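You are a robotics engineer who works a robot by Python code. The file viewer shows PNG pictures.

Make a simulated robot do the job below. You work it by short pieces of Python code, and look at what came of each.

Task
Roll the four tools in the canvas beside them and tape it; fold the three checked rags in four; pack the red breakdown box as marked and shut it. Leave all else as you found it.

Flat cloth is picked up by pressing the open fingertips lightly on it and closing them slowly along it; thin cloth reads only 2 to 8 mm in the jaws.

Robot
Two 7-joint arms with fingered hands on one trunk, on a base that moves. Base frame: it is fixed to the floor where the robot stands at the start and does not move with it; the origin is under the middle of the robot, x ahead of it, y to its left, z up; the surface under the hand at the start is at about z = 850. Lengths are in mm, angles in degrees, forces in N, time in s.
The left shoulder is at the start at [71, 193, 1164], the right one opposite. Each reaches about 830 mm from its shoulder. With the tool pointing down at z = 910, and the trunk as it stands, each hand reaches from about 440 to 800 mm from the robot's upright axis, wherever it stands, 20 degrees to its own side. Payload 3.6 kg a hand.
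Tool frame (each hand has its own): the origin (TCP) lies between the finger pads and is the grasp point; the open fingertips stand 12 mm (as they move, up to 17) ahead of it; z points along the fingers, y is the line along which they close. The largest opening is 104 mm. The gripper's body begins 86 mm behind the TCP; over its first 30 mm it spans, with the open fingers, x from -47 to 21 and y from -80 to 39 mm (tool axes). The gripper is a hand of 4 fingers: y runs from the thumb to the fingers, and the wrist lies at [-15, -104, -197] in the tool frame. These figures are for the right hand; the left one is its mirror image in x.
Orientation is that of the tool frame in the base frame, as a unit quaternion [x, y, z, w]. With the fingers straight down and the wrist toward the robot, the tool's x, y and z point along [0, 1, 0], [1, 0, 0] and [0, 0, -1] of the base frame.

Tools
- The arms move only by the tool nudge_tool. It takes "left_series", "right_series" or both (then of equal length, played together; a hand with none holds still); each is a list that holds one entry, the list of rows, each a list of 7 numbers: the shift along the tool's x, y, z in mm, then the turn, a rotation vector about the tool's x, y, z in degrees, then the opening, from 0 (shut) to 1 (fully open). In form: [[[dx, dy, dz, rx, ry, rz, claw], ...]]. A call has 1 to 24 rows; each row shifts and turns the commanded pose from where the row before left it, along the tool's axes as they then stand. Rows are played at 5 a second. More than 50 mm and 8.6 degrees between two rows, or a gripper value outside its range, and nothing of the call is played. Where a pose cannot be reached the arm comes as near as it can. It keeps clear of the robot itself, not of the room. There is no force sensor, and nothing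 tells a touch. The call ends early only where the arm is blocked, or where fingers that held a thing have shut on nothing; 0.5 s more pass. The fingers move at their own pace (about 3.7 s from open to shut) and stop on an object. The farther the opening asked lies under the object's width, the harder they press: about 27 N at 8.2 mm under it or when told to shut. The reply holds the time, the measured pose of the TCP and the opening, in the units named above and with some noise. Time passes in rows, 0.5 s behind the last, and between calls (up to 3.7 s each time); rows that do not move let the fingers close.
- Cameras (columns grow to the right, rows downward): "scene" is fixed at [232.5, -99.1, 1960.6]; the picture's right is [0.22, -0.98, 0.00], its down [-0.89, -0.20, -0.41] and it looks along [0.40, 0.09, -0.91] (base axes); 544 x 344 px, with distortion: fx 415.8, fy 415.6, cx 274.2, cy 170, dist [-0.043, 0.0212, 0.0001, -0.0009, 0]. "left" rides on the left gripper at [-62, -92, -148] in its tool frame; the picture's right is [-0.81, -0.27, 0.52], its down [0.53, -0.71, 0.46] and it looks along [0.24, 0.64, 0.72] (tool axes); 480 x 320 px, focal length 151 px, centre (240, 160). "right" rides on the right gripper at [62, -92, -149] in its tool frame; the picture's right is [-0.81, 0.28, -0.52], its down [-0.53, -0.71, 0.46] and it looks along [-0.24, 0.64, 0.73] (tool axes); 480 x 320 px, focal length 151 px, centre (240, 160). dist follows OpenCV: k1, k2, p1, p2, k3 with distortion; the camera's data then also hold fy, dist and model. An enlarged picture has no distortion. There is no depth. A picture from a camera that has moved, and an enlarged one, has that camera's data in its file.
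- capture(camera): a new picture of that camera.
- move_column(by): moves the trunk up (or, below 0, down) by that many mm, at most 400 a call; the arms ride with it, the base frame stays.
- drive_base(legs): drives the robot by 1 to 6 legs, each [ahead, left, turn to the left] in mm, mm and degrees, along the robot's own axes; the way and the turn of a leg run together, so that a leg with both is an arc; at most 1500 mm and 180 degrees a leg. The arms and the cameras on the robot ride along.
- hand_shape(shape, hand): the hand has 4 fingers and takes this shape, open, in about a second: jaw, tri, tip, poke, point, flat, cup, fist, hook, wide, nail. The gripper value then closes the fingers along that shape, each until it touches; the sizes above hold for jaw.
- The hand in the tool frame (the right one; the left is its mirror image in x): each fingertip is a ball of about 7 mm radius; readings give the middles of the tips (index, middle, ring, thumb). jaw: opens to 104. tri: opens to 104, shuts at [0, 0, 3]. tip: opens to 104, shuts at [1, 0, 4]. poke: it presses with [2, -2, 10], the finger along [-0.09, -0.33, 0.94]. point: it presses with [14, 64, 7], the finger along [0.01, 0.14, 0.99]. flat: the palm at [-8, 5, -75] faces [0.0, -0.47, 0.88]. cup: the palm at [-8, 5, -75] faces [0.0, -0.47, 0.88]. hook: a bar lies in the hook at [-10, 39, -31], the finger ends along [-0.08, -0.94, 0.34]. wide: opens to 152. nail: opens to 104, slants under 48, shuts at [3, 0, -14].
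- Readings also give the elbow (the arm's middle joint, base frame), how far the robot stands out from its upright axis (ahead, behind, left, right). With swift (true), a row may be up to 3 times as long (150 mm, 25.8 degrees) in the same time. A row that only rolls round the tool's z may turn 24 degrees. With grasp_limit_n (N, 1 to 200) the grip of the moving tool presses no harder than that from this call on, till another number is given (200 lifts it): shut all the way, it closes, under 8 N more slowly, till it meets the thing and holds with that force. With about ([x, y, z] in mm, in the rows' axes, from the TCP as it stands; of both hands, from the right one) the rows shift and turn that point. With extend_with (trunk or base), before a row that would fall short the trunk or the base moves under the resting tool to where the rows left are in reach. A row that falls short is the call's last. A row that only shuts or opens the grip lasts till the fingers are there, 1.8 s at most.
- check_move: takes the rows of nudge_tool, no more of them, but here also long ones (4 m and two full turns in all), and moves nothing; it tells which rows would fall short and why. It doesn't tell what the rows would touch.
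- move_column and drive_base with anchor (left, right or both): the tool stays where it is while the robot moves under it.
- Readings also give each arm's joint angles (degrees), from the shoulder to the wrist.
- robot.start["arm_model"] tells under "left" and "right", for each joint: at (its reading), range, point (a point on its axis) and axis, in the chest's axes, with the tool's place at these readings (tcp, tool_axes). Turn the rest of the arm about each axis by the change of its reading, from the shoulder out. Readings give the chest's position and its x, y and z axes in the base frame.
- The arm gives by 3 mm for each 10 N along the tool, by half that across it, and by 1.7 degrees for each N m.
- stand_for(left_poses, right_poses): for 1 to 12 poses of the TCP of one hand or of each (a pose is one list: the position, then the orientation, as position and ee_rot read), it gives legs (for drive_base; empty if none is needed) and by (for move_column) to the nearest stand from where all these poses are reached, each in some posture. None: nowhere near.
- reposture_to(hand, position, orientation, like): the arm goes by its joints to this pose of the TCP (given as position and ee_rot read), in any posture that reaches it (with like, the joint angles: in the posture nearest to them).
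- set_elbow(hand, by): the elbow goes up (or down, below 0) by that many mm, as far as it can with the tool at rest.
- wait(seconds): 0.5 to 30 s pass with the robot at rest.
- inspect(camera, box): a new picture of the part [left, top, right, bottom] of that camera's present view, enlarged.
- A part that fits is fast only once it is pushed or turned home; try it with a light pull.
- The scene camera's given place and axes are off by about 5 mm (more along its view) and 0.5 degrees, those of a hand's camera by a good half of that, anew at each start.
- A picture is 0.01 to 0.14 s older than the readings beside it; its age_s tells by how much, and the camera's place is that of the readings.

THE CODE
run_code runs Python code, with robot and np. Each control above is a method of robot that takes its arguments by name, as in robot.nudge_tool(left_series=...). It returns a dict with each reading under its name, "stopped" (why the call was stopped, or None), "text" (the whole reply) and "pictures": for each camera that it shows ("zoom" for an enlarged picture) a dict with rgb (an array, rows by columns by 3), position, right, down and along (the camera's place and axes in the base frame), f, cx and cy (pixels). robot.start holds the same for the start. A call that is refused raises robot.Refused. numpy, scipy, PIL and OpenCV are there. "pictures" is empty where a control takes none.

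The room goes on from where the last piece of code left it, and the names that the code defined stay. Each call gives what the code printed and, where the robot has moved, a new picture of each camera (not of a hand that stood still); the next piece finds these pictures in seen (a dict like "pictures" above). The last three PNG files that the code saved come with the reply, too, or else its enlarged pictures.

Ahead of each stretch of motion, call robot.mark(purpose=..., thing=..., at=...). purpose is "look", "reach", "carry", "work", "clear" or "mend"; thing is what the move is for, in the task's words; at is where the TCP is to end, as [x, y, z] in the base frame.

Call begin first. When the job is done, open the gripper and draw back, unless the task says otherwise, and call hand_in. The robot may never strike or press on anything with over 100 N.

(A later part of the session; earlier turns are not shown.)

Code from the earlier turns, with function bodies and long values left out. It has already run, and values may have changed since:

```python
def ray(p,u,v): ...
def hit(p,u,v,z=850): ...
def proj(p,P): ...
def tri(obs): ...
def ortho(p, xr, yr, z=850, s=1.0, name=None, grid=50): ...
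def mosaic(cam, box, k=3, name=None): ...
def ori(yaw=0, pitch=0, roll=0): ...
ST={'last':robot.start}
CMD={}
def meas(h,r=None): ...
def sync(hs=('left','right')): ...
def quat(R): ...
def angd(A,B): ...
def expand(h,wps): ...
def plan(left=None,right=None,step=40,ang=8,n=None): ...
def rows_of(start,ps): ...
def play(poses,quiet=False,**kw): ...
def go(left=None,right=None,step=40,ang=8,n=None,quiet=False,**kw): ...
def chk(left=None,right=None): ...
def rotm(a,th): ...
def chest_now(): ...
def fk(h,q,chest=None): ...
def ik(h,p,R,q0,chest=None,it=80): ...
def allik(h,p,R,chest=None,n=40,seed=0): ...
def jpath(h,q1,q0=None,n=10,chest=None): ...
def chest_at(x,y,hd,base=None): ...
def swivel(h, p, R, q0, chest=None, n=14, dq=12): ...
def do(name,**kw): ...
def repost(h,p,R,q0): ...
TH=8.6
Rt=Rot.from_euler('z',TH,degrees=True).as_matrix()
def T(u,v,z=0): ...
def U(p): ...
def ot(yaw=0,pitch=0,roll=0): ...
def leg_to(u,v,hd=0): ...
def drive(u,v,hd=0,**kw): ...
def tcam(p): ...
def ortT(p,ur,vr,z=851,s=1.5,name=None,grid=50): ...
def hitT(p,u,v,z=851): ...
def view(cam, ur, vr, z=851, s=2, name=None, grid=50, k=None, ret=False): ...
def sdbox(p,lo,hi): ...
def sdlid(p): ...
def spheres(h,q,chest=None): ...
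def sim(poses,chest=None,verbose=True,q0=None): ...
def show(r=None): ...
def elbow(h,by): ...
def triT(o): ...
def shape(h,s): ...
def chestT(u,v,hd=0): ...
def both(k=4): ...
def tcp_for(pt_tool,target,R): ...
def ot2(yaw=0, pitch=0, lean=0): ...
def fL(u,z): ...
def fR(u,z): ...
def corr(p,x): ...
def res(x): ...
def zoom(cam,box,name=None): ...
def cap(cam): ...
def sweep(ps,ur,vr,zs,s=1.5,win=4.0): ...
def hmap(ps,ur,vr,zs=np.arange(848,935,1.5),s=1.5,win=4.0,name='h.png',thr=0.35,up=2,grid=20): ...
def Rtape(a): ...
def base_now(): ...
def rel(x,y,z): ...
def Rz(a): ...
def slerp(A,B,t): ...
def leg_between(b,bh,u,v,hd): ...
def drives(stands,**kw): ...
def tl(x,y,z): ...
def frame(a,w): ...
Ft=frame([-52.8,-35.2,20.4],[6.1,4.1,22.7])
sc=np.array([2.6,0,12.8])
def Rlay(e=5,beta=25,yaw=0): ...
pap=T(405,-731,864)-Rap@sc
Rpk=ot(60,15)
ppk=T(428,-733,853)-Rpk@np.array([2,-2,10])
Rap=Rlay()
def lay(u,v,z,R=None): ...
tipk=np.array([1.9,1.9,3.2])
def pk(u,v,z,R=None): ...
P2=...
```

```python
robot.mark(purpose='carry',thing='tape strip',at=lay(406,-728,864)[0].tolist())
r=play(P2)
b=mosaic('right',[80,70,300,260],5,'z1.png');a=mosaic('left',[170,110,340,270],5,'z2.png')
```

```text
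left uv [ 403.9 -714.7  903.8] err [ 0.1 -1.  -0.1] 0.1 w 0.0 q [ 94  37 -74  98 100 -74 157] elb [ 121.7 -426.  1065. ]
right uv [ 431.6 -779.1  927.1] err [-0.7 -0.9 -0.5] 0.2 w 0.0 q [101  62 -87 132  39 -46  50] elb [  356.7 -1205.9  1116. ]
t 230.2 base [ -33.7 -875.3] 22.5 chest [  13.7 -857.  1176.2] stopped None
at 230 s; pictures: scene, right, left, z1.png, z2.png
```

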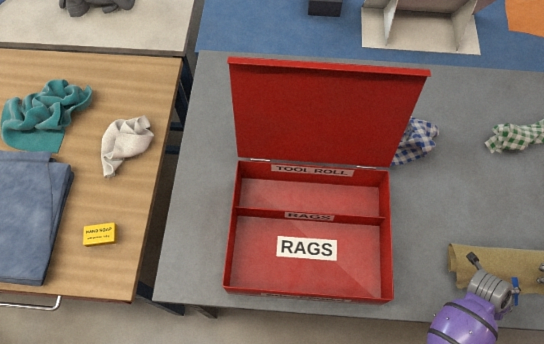

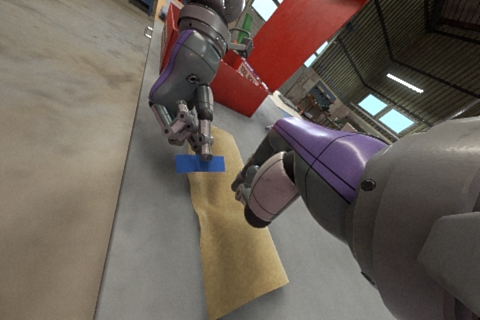

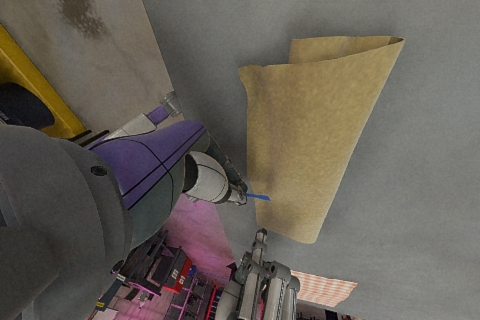

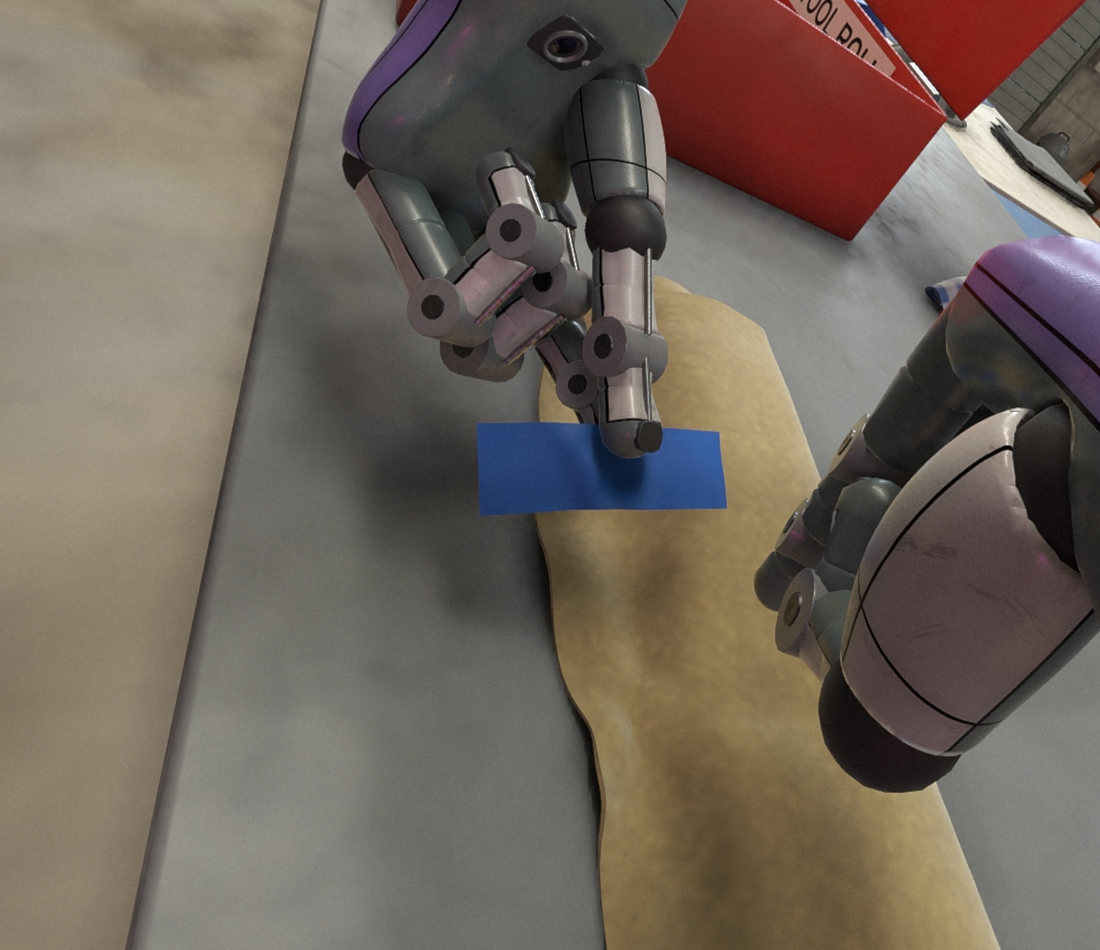

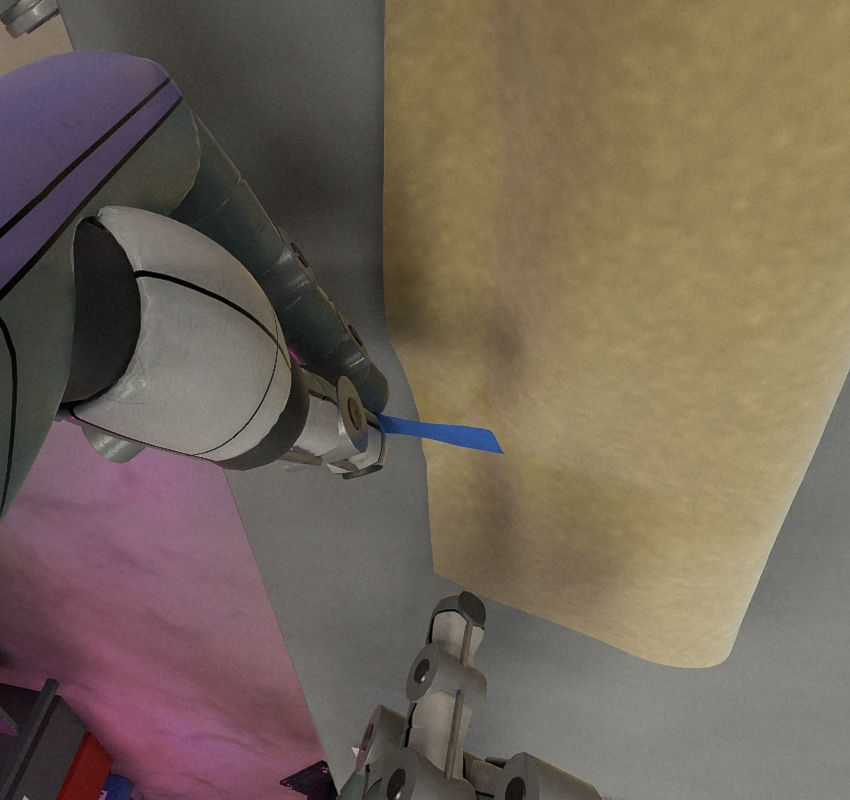

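```python
t1,e1=triT([(b,719,432),(a,490,431)]);t2,e2=triT([(b,727,508),(a,503,453)]);print(t1,e1,t2,e2)
print(hitT(b,478,424,t1[2]-4),hitT(b,481,515,t2[2]-4))
print('edge',hitT(b,540,400,854),hitT(b,536,520,854),hitT(b,548,570,854))
H=hmap([a,b],(380,500),(-800,-660),zs=np.arange(846,900,1.0),s=2,up=3,grid=10)
```

```text
[ 437.2 -714.8  911.3] [0.3 0.3] [ 439.8 -735.9  901.4] [0.7 0.7]
[ 367.3 -726.3  907.3] [ 370.4 -745.8  897.4]
edge [ 409.8 -657.4  854. ] [ 403.3 -712.2  854. ] [ 405.4 -730.7  854. ]
at 230 s; pictures: h.png
```

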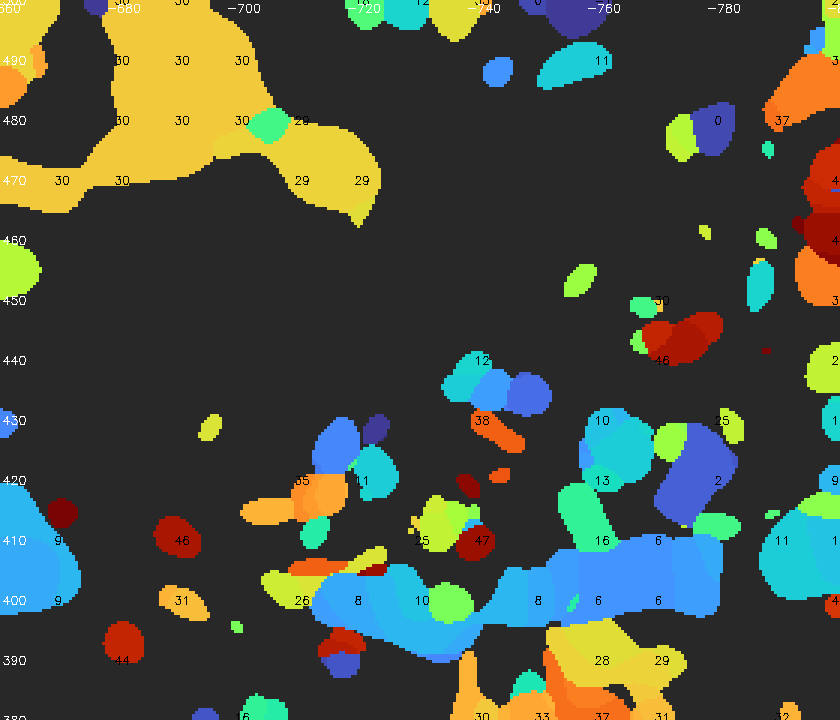

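```python
robot.mark(purpose='work',thing='tape strip',at=pk(429,-728,858)[0].tolist())
r=go(left=[lay(407,-727,878),lay(407,-727,865)],right=[pk(430,-745,905),pk(430,-729,888)],step=12)
b=mosaic('right',[150,110,290,240],6,'z1.png');a=mosaic('left',[200,140,320,250],6,'z2.png')
```

```text
left uv [ 404.8 -715.   869.1] err [ 0.  -0.2  0.2] 0.2 w 0.0 q [ 91  36 -75  96  98 -71 154] elb [ 119.8 -431.8 1049. ]
right uv [ 429.5 -733.6  890.2] err [-0.8 -1.3 -0.4] 0.2 w 0.0 q [ 97  51 -89 126  30 -48  55] elb [  376.9 -1159.4  1087. ]
t 231.8 base [ -33.6 -875.3] 22.5 chest [  13.9 -856.9 1175.2] stopped None
at 232 s; pictures: scene, right, left, z1.png, z2.png
```

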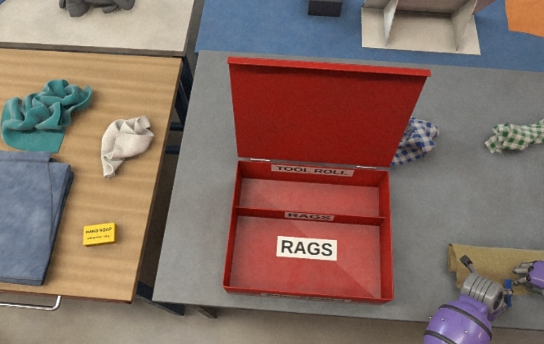

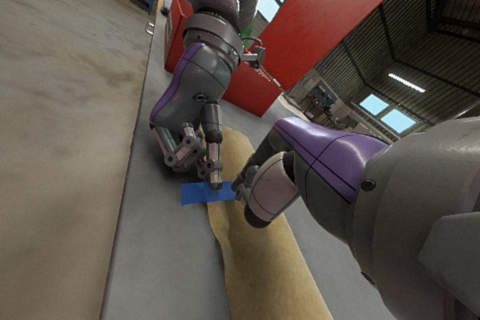

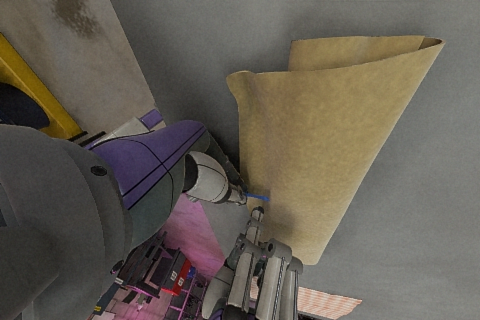

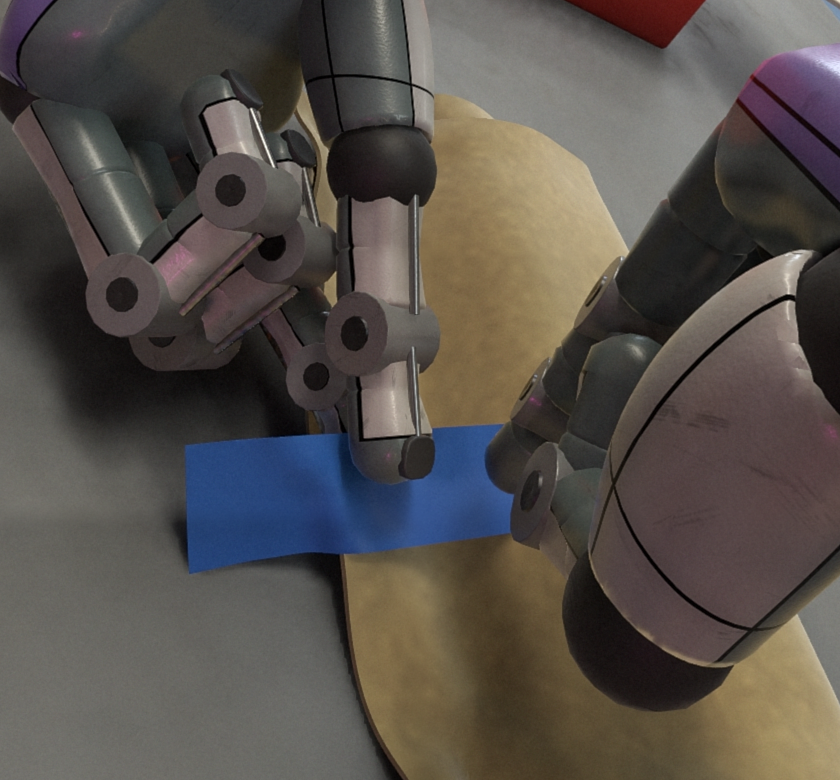

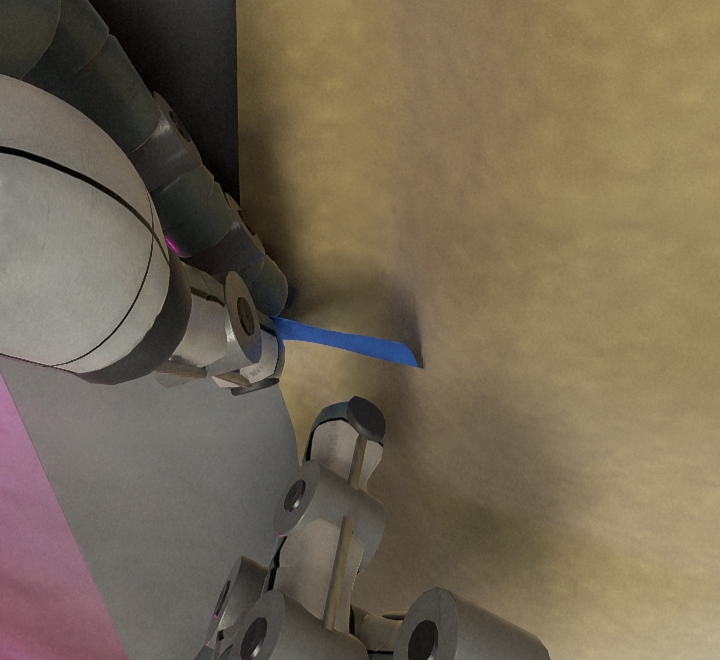

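```python
r=go(left=[lay(407,-727,865),lay(409,-727,865),(None,)],right=[pk(430,-727,872),pk(430,-727,856.5),(None,)],n=[2,4,3])
print(r['right_fingertips'])
b=mosaic('right',[150,130,290,240],6,'z1.png');a=mosaic('left',[200,140,320,250],6,'z2.png')
```

```text
left uv [ 406.5 -715.1  868.7] err [-0.3 -0.4 -0.2] 0.1 w 0.0 q [ 91  36 -75  95  98 -71 154] elb [ 120.8 -431.9 1049. ]
right uv [ 430.1 -730.6  860.7] err [-0.2 -0.4  1.6] 0.2 w 0.0 q [ 92  50 -89 123  25 -46  56] elb [  372.4 -1155.7  1069. ]
t 234.2 base [ -33.7 -875.3] 22.5 chest [  13.8 -856.9 1175.2] stopped None
[[2.0, -1.1, 2.8], [-8.3, -3.5, -47.4], [-25.1, -7.0, -56.8], [6.4, -3.2, -40.9]]
at 234 s; pictures: scene, right, z1.png, z2.png
```

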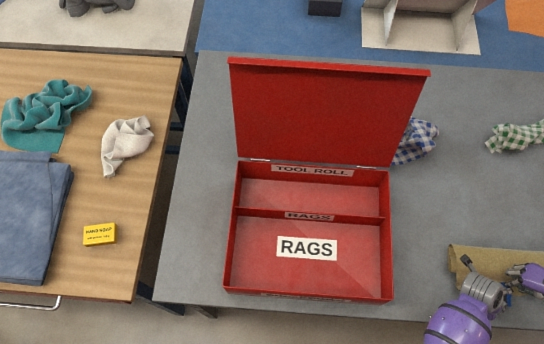

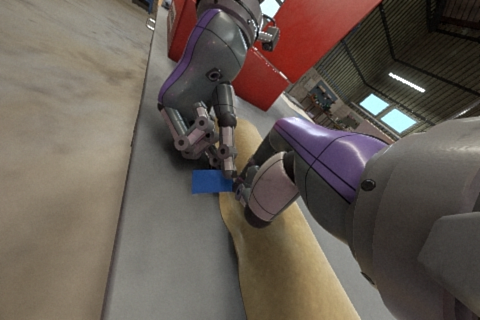

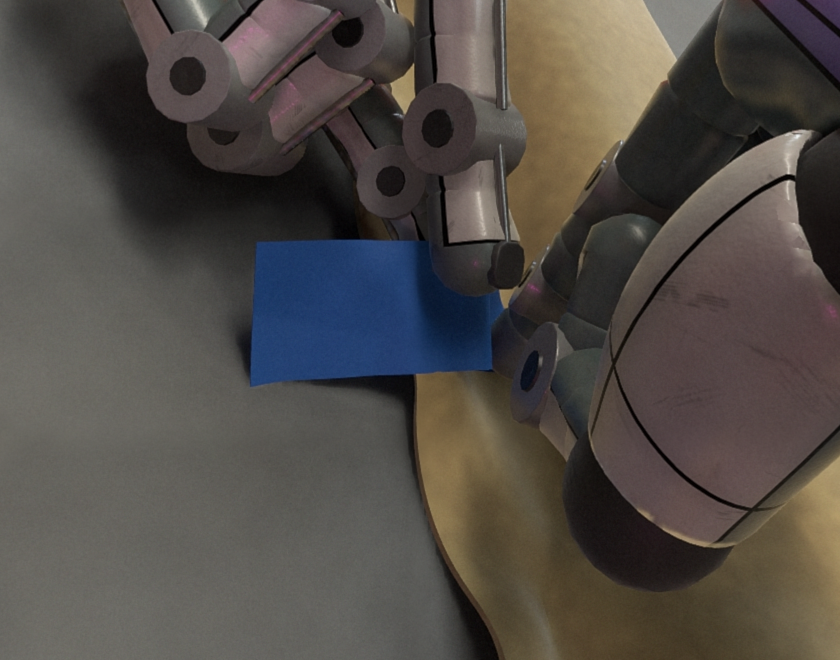

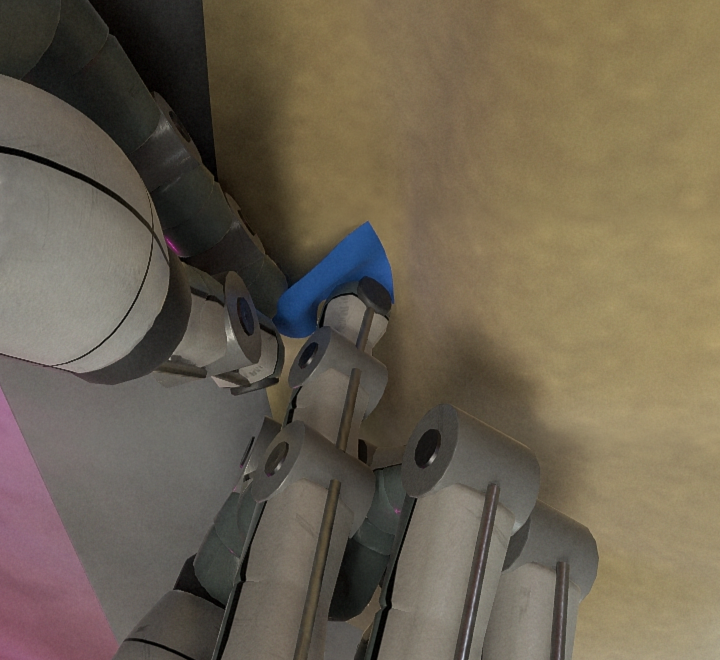

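```python
print(CMD)
show()
```

```text
{'left': [array([ 509.1, -645.9,  868.9]), array([[-0.7, -0.5,  0.5],
       [-0.6,  0.1, -0.8],
       [ 0.3, -0.9, -0.4]]), 0.0], 'right': [array([ 534.7, -657.7,  859.1]), array([[-0.9,  0.4,  0.1],
       [ 0.4,  0.9,  0.2],
       [ 0. ,  0.3, -1. ]]), 1.0]}
left uv [ 406.5 -715.1  868.7] err [-0.3 -0.4 -0.2] 0.1 w 0.0 q [ 91  36 -75  95  98 -71 154] elb [ 120.8 -431.9 1049. ]
right uv [ 430.1 -730.6  860.7] err [-0.2 -0.4  1.6] 0.2 w 0.0 q [ 92  50 -89 123  25 -46  56] elb [  372.4 -1155.7  1069. ]
t 234.2 base [ -33.7 -875.3] 22.5 chest [  13.8 -856.9 1175.2] stopped None
at 234 s; pictures: none, as the robot has not moved
```

```python
a,b=both(4)
m=view('scene',(330,600),(-800,-540),852,3,'s.png')
```

```text
at 234 s; pictures: z1.png, z2.png, s.png
```

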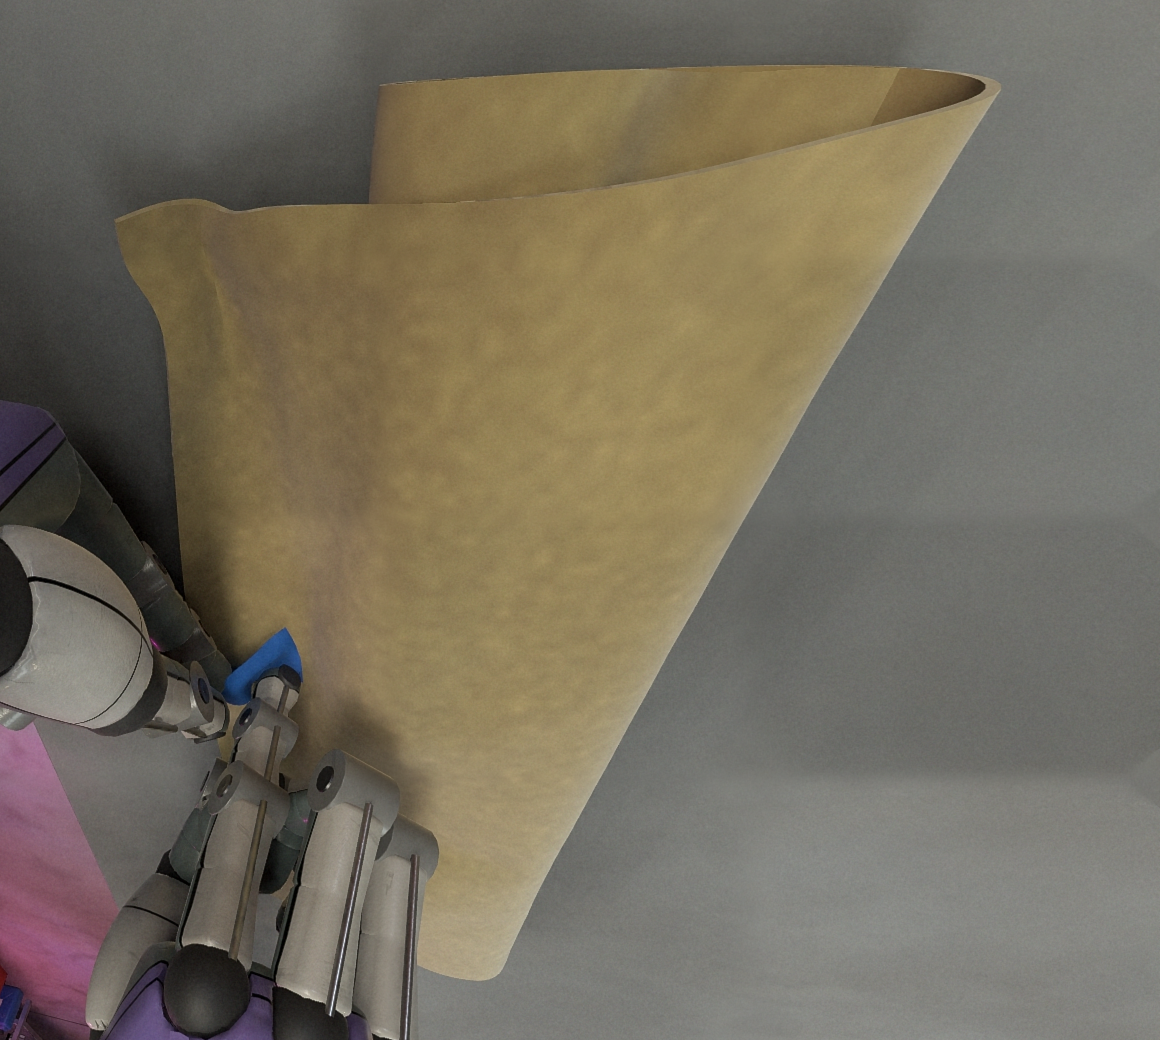

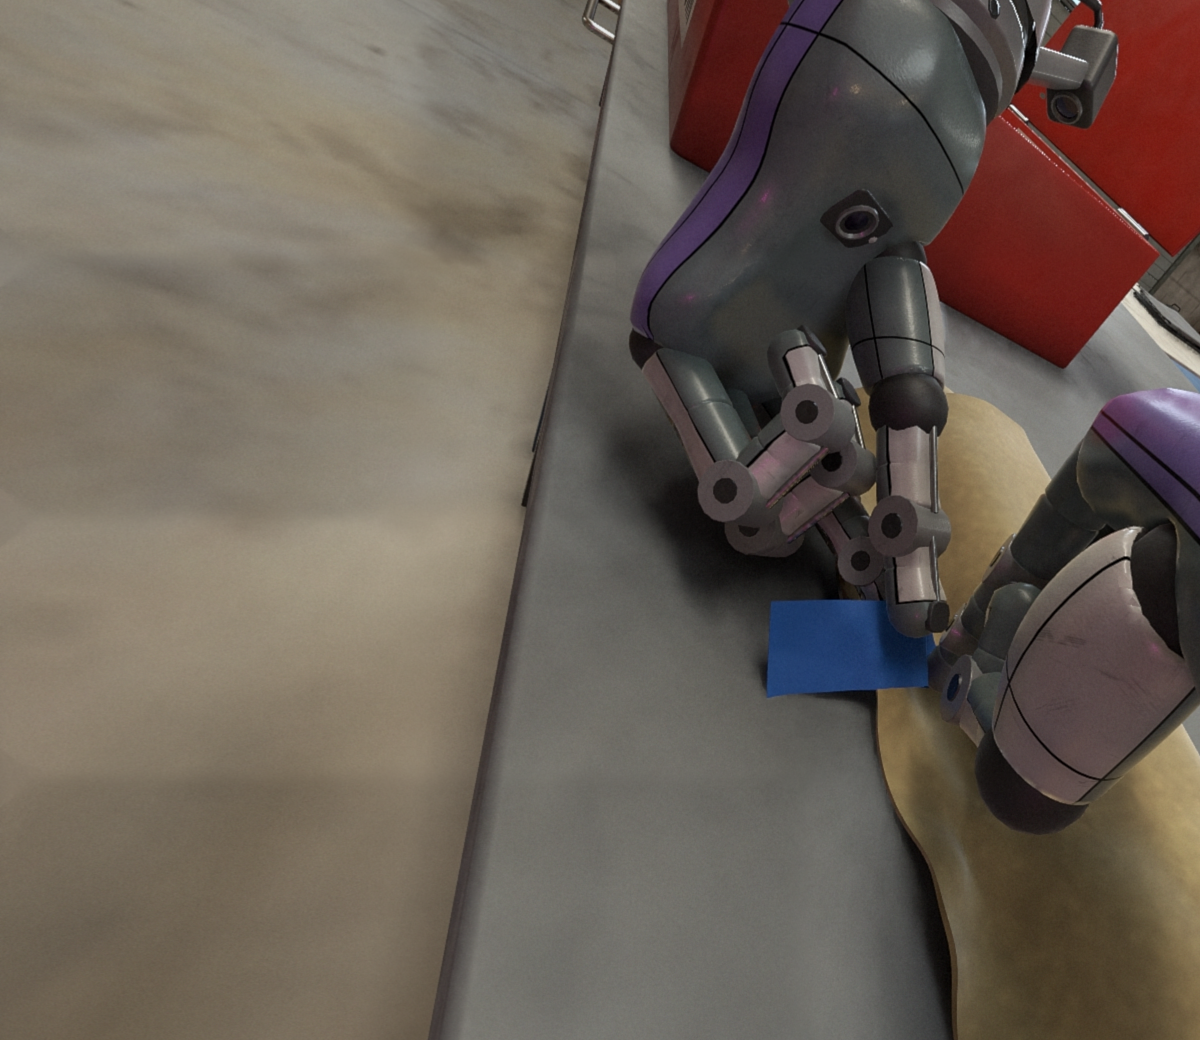

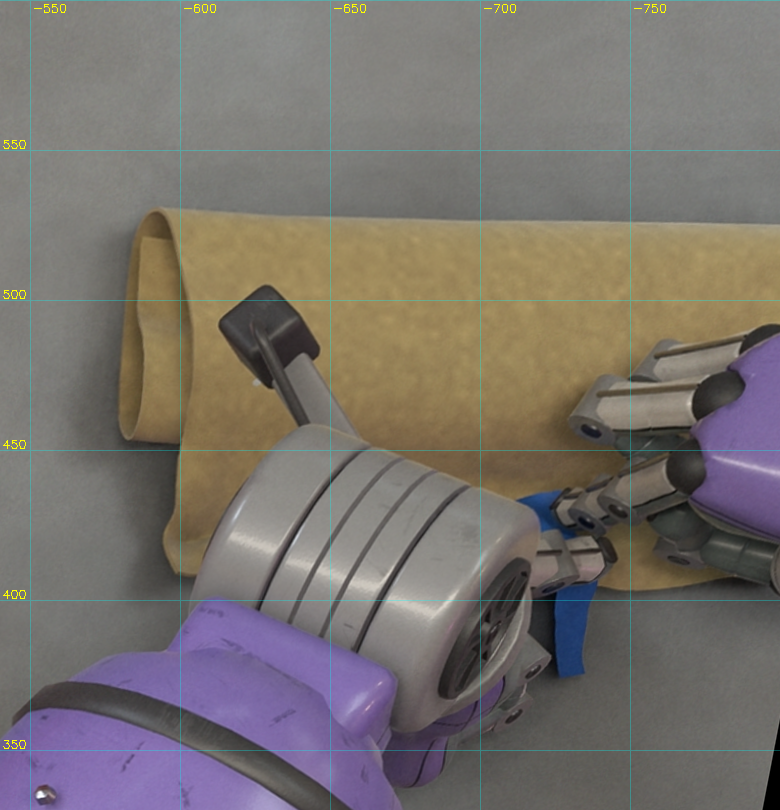

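```python
r=ST['last']
np.set_printoptions(precision=2,suppress=True)
for h in ('left','right'):
    p,R,c=CMD[h]
    print(h,'axes in T',[U(R[:,i]) for i in range(3)])
    ft=np.array(r[h+'_fingertips']);print(ft)
    print([U(p+R@f) if np.abs(f).max()<200 else U(f) for f in ft])
print(U(Rpk@np.array([-0.09,-0.33,0.94])))
print(r.keys())
```

```text
left axes in T [array([-0.82, -0.46,  0.33]), array([-0.45,  0.2 , -0.87]), array([ 0.34, -0.86, -0.37])]
[[ -2.1   2.1   3.8]
 [  8.7  -2.6 -55.9]
 [ 25.1  -4.8 -63.5]
 [  4.5  -8.1   4.3]]
[array([ 408.86, -716.63,  864.99]), array([ 381.82, -670.99,  894.8 ]), array([ 366.72, -672.47,  904.88]), array([ 408.22, -722.12,  875.82])]
right axes in T [array([-0.87,  0.5 ,  0.  ]), array([0.48, 0.84, 0.26]), array([ 0.13,  0.22, -0.97])]
[[  2.   -1.1   2.8]
 [ -8.3  -3.5 -47.4]
 [-25.1  -7.  -56.8]
 [  6.4  -3.2 -40.9]]
[array([ 428.41, -729.55,  856.11]), array([ 429.68, -747.96,  903.98]), array([ 441.32, -761.39,  912.15]), array([ 417.93, -738.9 ,  897.78])]
[ 0.04 -0.11 -0.99]
dict_keys(['stopped', 'text', 'clock', 'left_position', 'left_ee_rot', 'left_gripper_width', 'left_shape', 'left_fingertips', 'left_joint angles', 'left_elbow', 'right_position', 'right_ee_rot', 'right_gripper_width', 'right_shape', 'right_fingertips', 'right_joint angles', 'right_elbow', "left joints allow a turn about the tool's z of", "right joints allow a turn about the tool's z of", 'trunk travel left (down, up)', 'robot x, y, heading', 'stands out', 'chest position', 'chest axes', 'pictures'])
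at 234 s; pictures: none, as the robot has not moved
```

```python
p0,R,_=CMD['left']
robot.mark(purpose='clear',thing='tape',at=list(p0+T(-8,45,8)-T(0,0,0)))
d=lambda a,b,c: T(a,b,c)-T(0,0,0)
P=plan(left=[(p0+d(0,0,2),R,0.15),(p0+d(-3,14,2.5),R,0.15),(p0+d(-8,45,8),R,0.2)],n=[2,3,2])
sim(P)
play(P)
a,b=both(4)
```

```text
left rows 7 fail None {'box': (83, 'forearm', 6), 'lid': (259, 'cam', 6), 'table': (2, 'palm', 0)} q [ 91.3   40.93 -73.45  94.4  101.52 -74.14 148.08] elb [  99.83 -415.07 1057.7 ]
arm-arm 48 1
left uv [ 398.56 -669.53  877.1 ] err [-0.23  0.21  0.19] 0.3 w 20.6 q [ 91  41 -73  94 101 -74 148] elb [  98.99 -415.47 1056.  ]
right uv [ 430.22 -731.05  860.5 ] err [-0.09 -0.8   1.4 ] 0.2 w 0.0 q [ 92  50 -89 123  25 -46  56] elb [  372.37 -1155.68  1069.  ]
t 236.1 base [ -33.67 -875.31] 22.5 chest [  13.72 -856.89 1175.2 ] stopped None
at 236 s; pictures: scene, left, z1.png, z2.png
```

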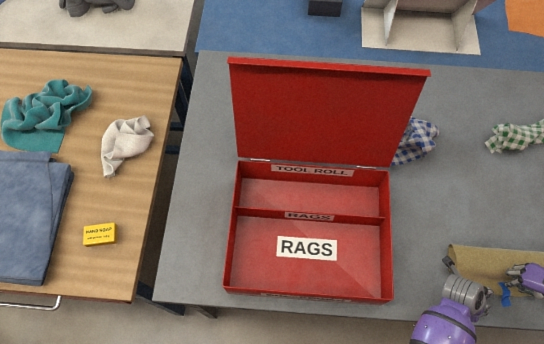

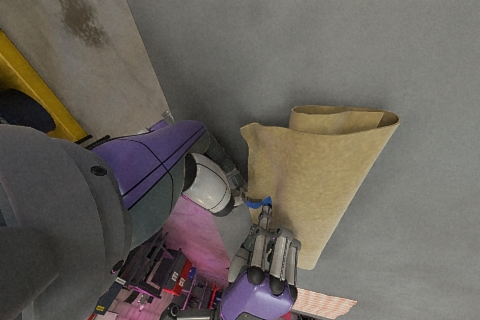

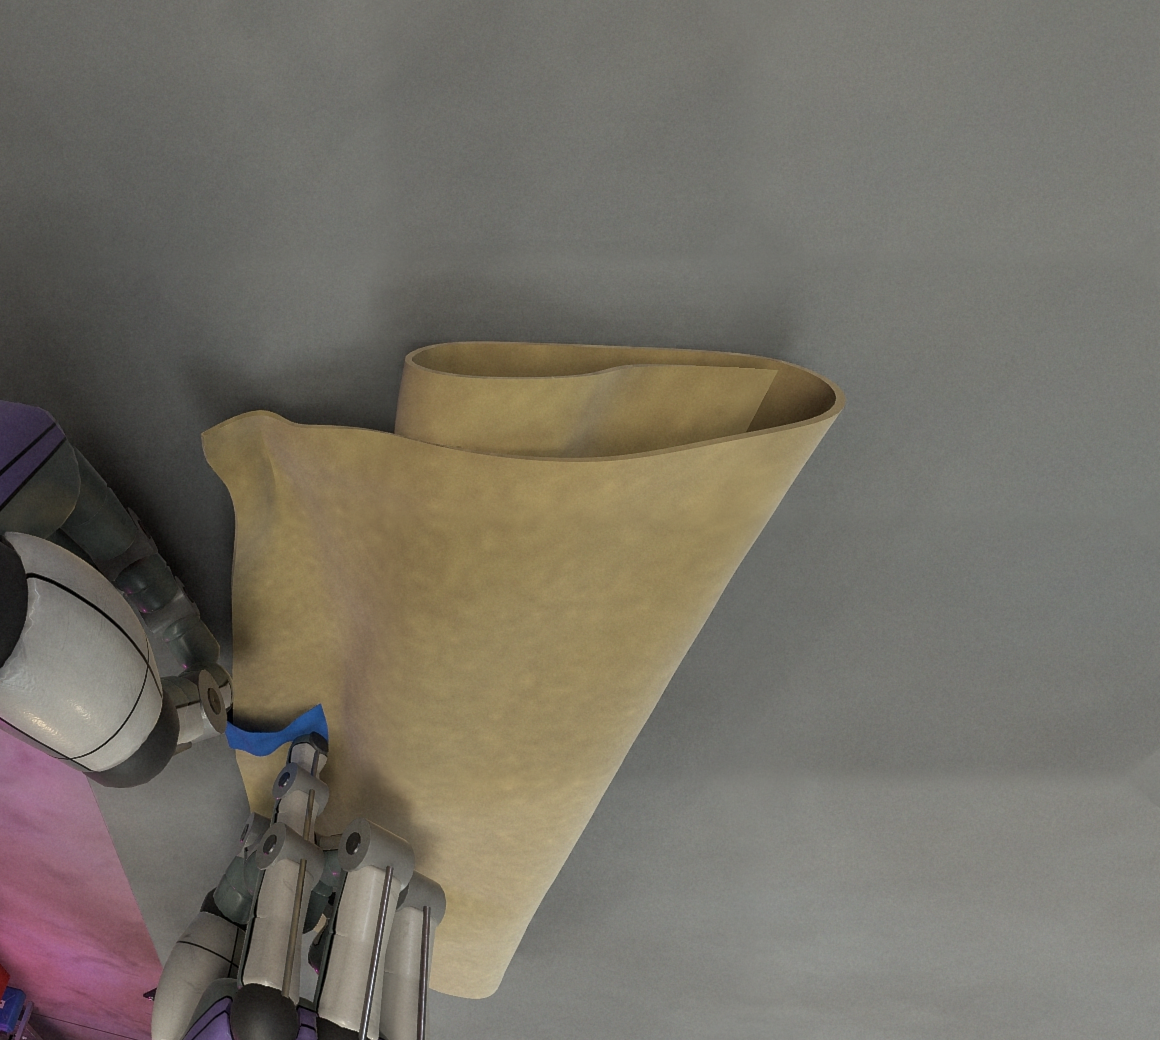

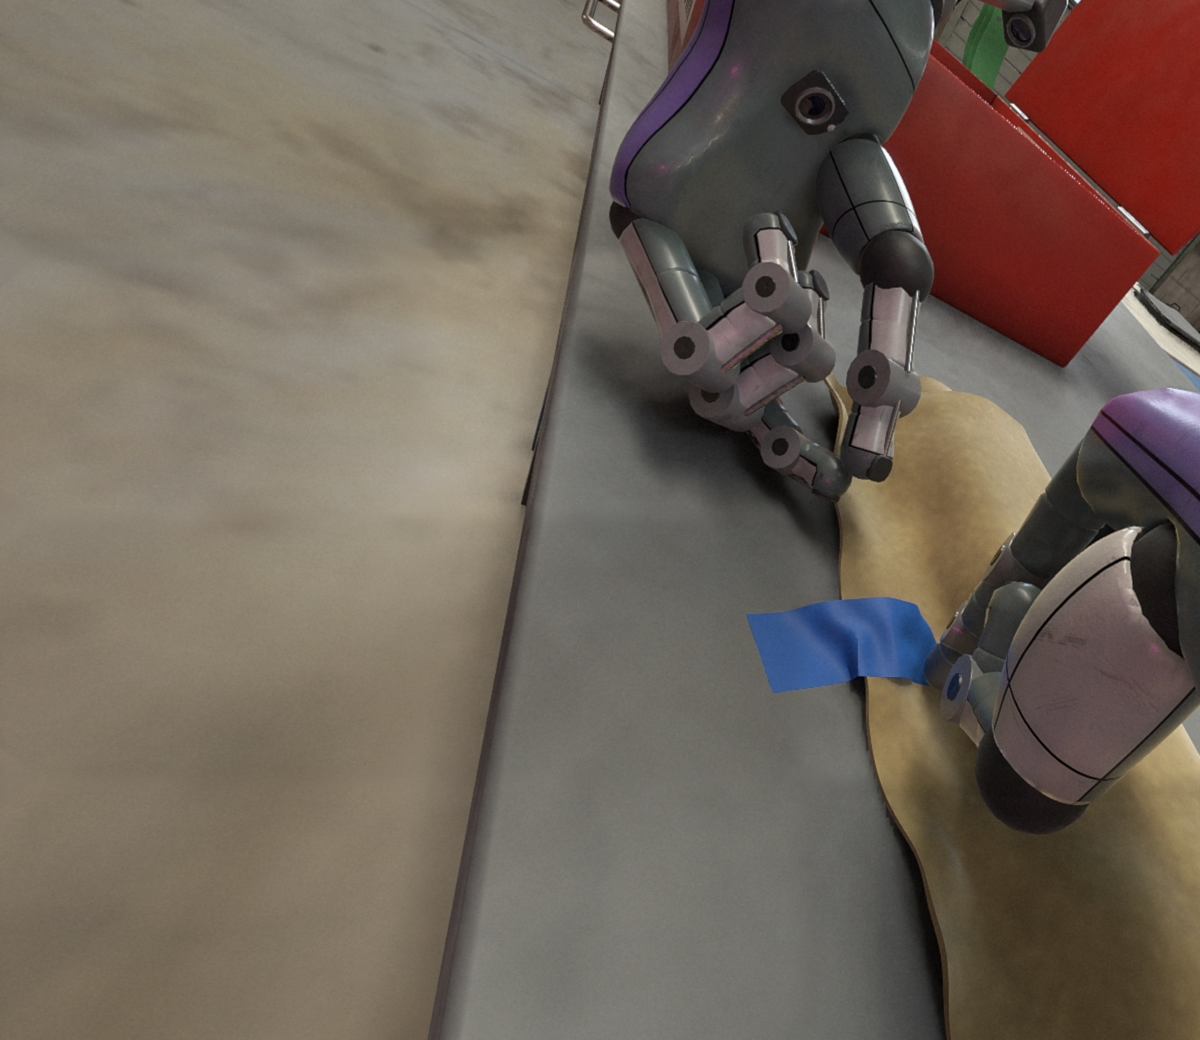

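```python
m=view('scene',(340,480),(-790,-660),852,6,'s.png',grid=10)
m2=view('right',(340,480),(-790,-660),853,6,'s2.png',grid=10)
m3=view('left',(340,480),(-790,-660),853,6,'s3.png',grid=10)
```

```text
at 236 s; pictures: s.png, s2.png, s3.png
```

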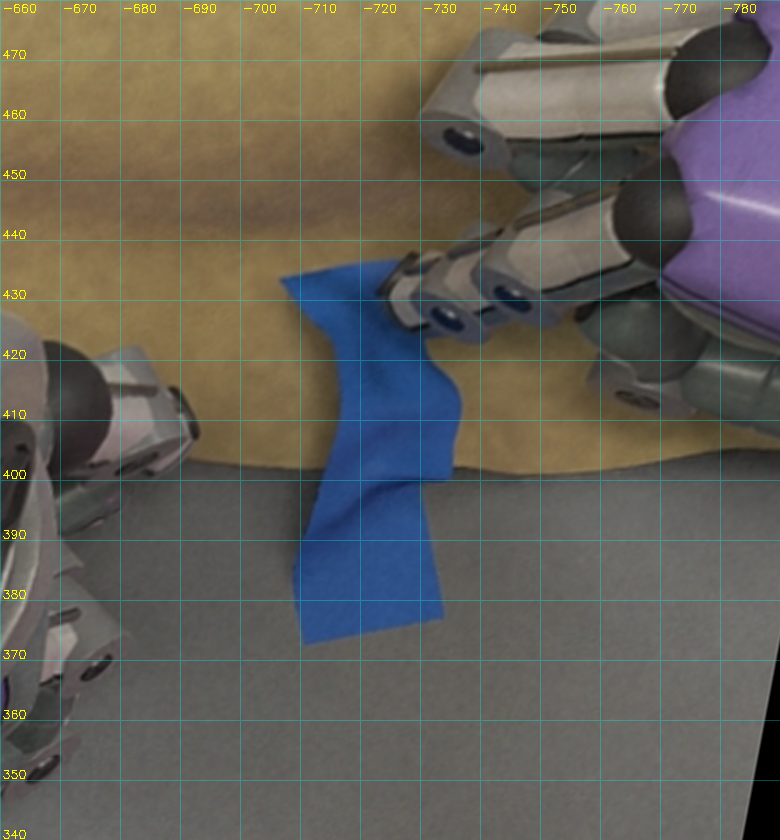

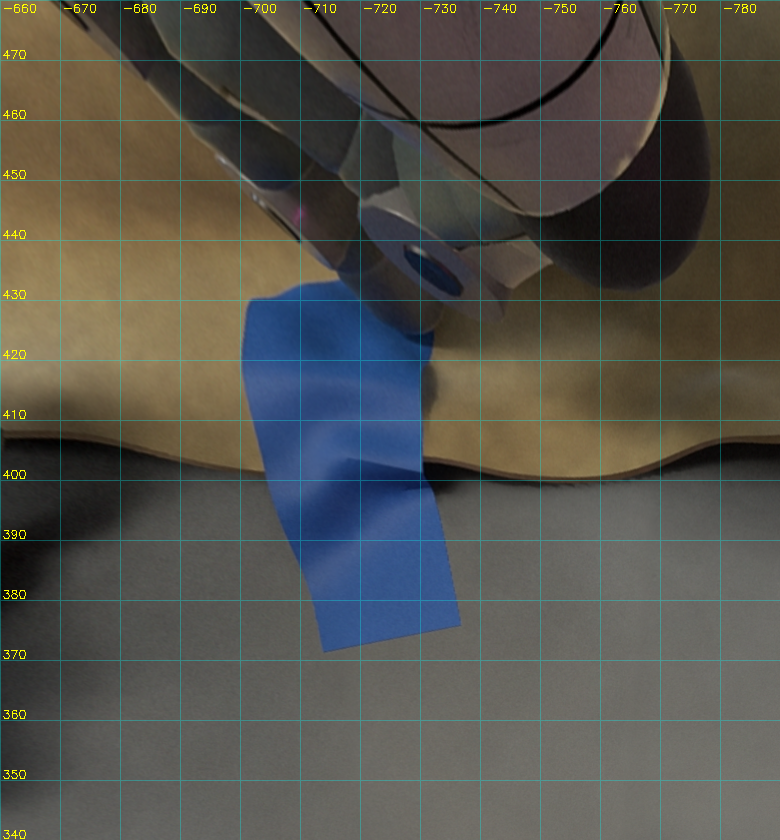

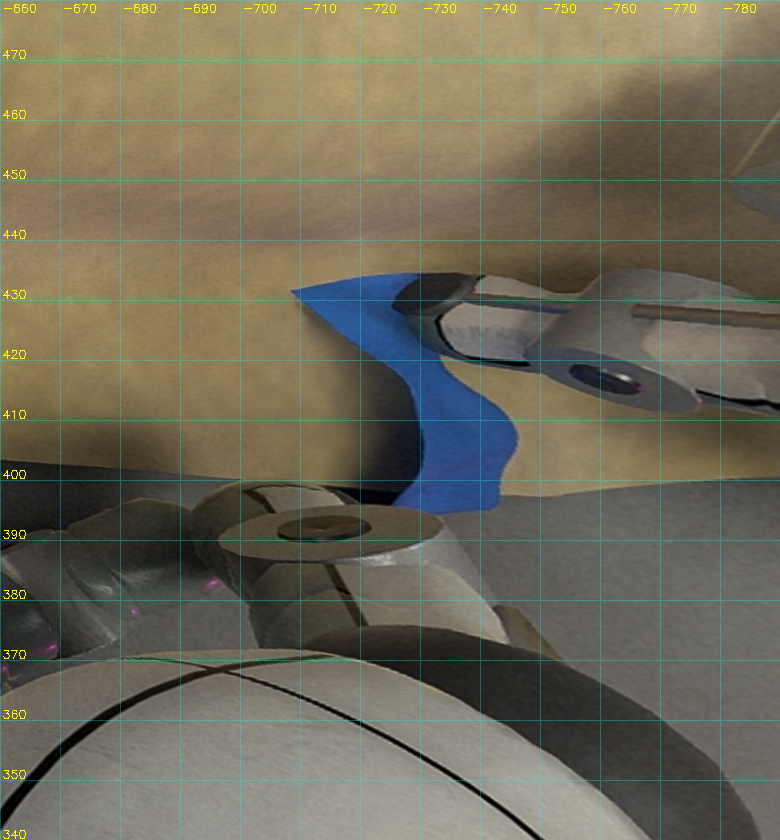

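```python
robot.mark(purpose='work',thing='tape',at=list(pk(409,-718,856.3)[0]))
p0,R,_=CMD['left']
Lw=[(p0+d(-6,15,10),R,0.3),(p0+d(-12,30,25),R,0.4),(p0+d(-16,40,40),R,0.5),(p0+d(-20,45,50),R,0.6),(p0+d(-20,45,50),R,0.6)]
P=plan(right=[pk(430,-717,857.0),pk(429,-716,856.2),pk(420,-718,856.6),pk(410,-718,856.6),pk(409,-718,856.0)],left=Lw,n=[3,1,3,3,2])
sim(P)
play(P)
m=view('scene',(340,480),(-790,-660),852,6,'s.png',grid=10)
m2=view('right',(340,480),(-790,-660),853,6,'s2.png',grid=10)
m3=view('left',(340,480),(-790,-660),853,6,'s3.png',grid=10)
```

```text
left rows 12 fail None {'box': (83, 'forearm', 1), 'lid': (259, 'cam', 1), 'table': (13, 'palm', 0)} q [ 94.41  48.23 -69.44  97.57 106.91 -80.43 146.49] elb [  71.76 -392.72 1082.58]
right rows 12 fail None {'box': (295, 'palm', 3), 'lid': (379, 'palm', 2), 'table': (42, 'palm', 3)} q [ 90.76  47.9  -88.62 125.18  21.56 -49.58  58.33] elb [  373.57 -1146.21  1059.51]
arm-arm 86 0
left uv [ 379.21 -624.93  927.6 ] err [ 0.42 -0.2   0.69] 0.3 w 60.9 q [ 95  48 -70  98 107 -80 147] elb [  72.16 -392.2  1085.  ]
right uv [ 409.56 -722.57  860.4 ] err [ 0.24 -1.31  1.8 ] 0.2 w 0.0 q [ 90  48 -88 125  22 -50  58] elb [  372.58 -1147.62  1059.  ]
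t 239.0 base [ -33.67 -875.31] 22.5 chest [  13.7  -856.98 1175.8 ] stopped None
at 239 s; pictures: scene, right, left, s.png, s2.png, s3.png
```

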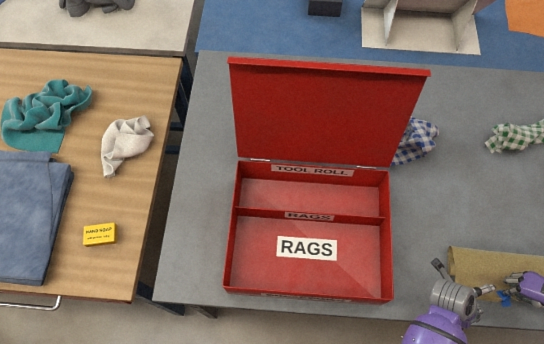

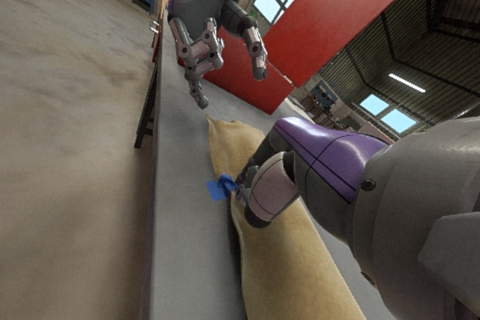

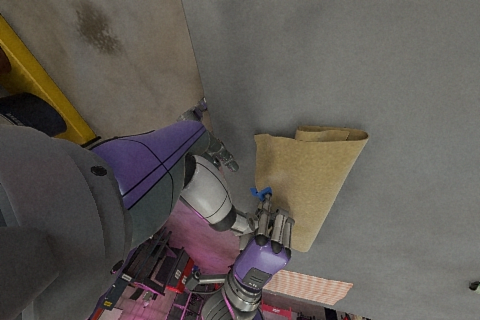

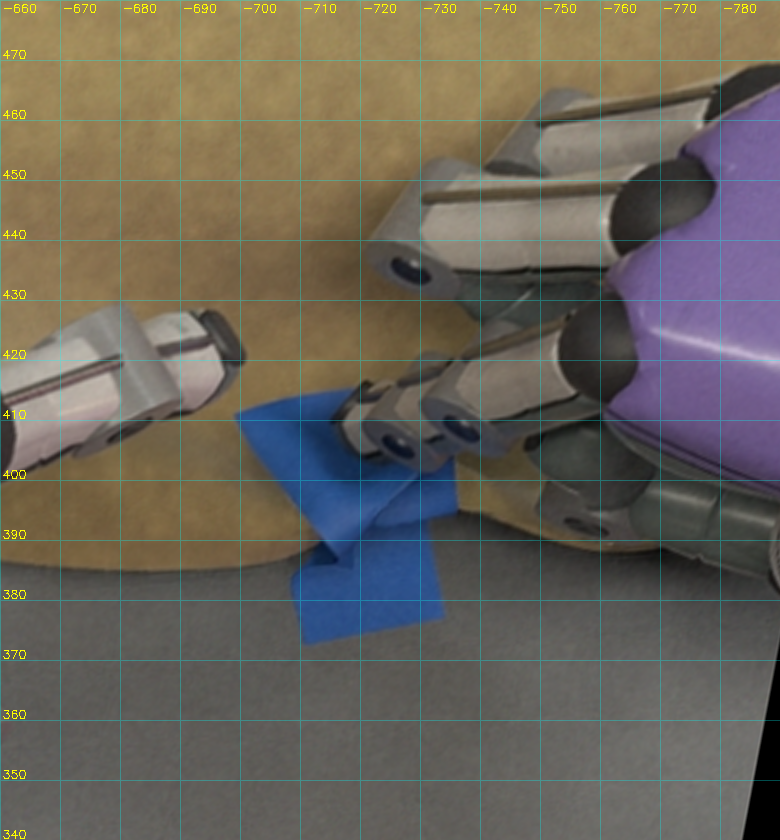

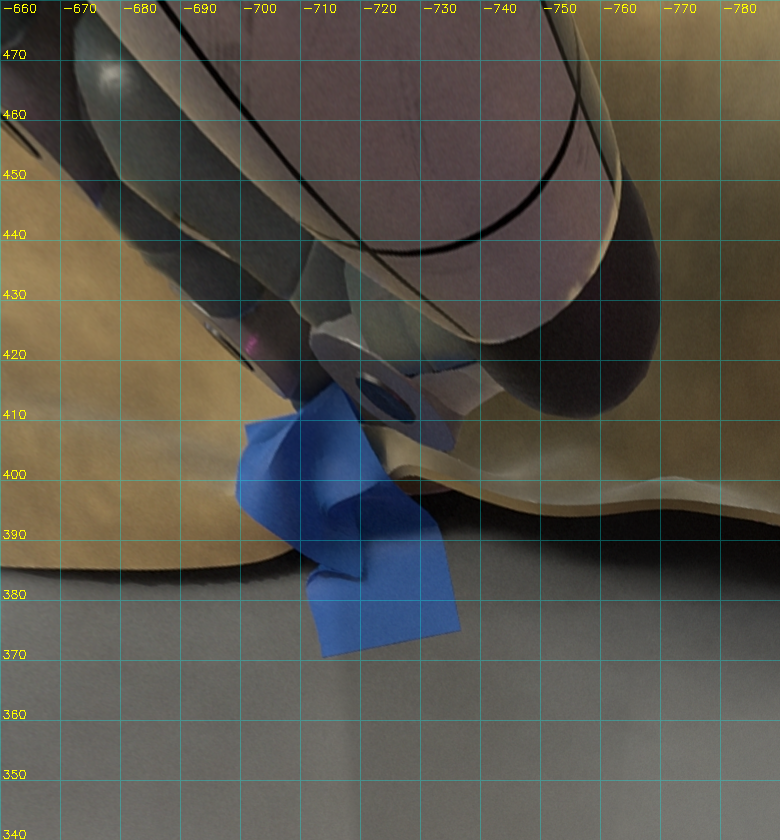

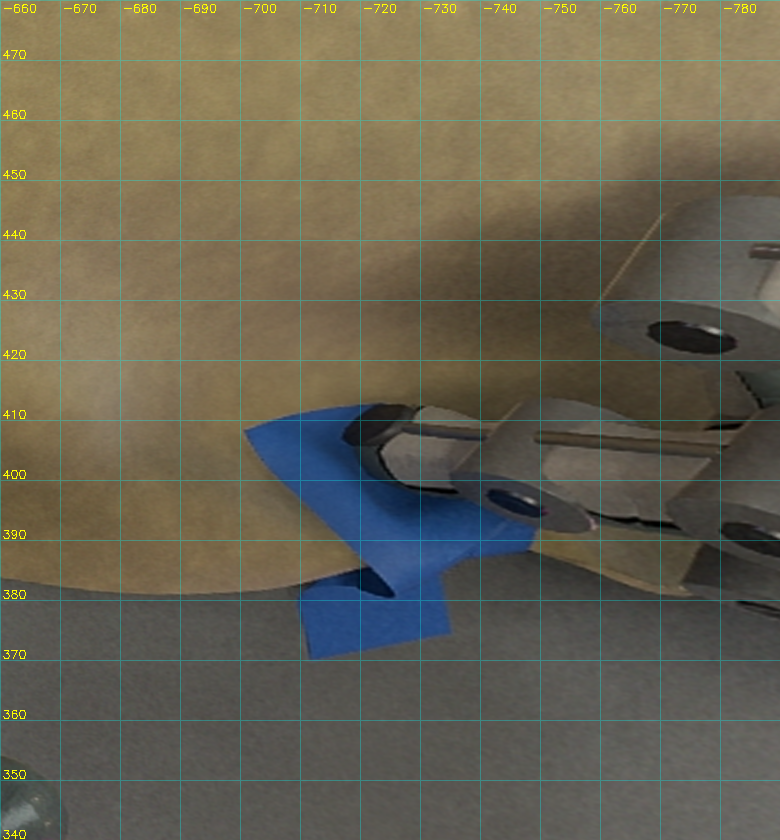

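```python
robot.mark(purpose='mend',thing='tape',at=list(pk(436,-727,856.3)[0]))
P=plan(right=[pk(425,-722,856.3),pk(436,-728,856.3)],n=[4,4])
play(P)
m=view('scene',(340,480),(-790,-660),852,6,'s.png',grid=10)
m2=view('right',(340,480),(-790,-660),853,6,'s2.png',grid=10)
m3=mosaic('left',[220,110,390,270],6,'s3.png')
```

```text
left uv [ 378.92 -624.89  927.5 ] err [ 0.12 -0.15  0.59] 0.3 w 60.9 q [ 95  48 -70  98 107 -80 146] elb [  72.16 -392.2  1085.  ]
right uv [ 434.82 -732.05  860.2 ] err [-1.49 -0.8   1.3 ] 0.3 w 0.0 q [ 93  50 -89 122  26 -44  55] elb [  372.22 -1156.67  1072.  ]
t 241.1 base [ -33.67 -875.31] 22.5 chest [  13.41 -856.94 1176.7 ] stopped None
at 241 s; pictures: scene, right, s.png, s2.png, s3.png
```

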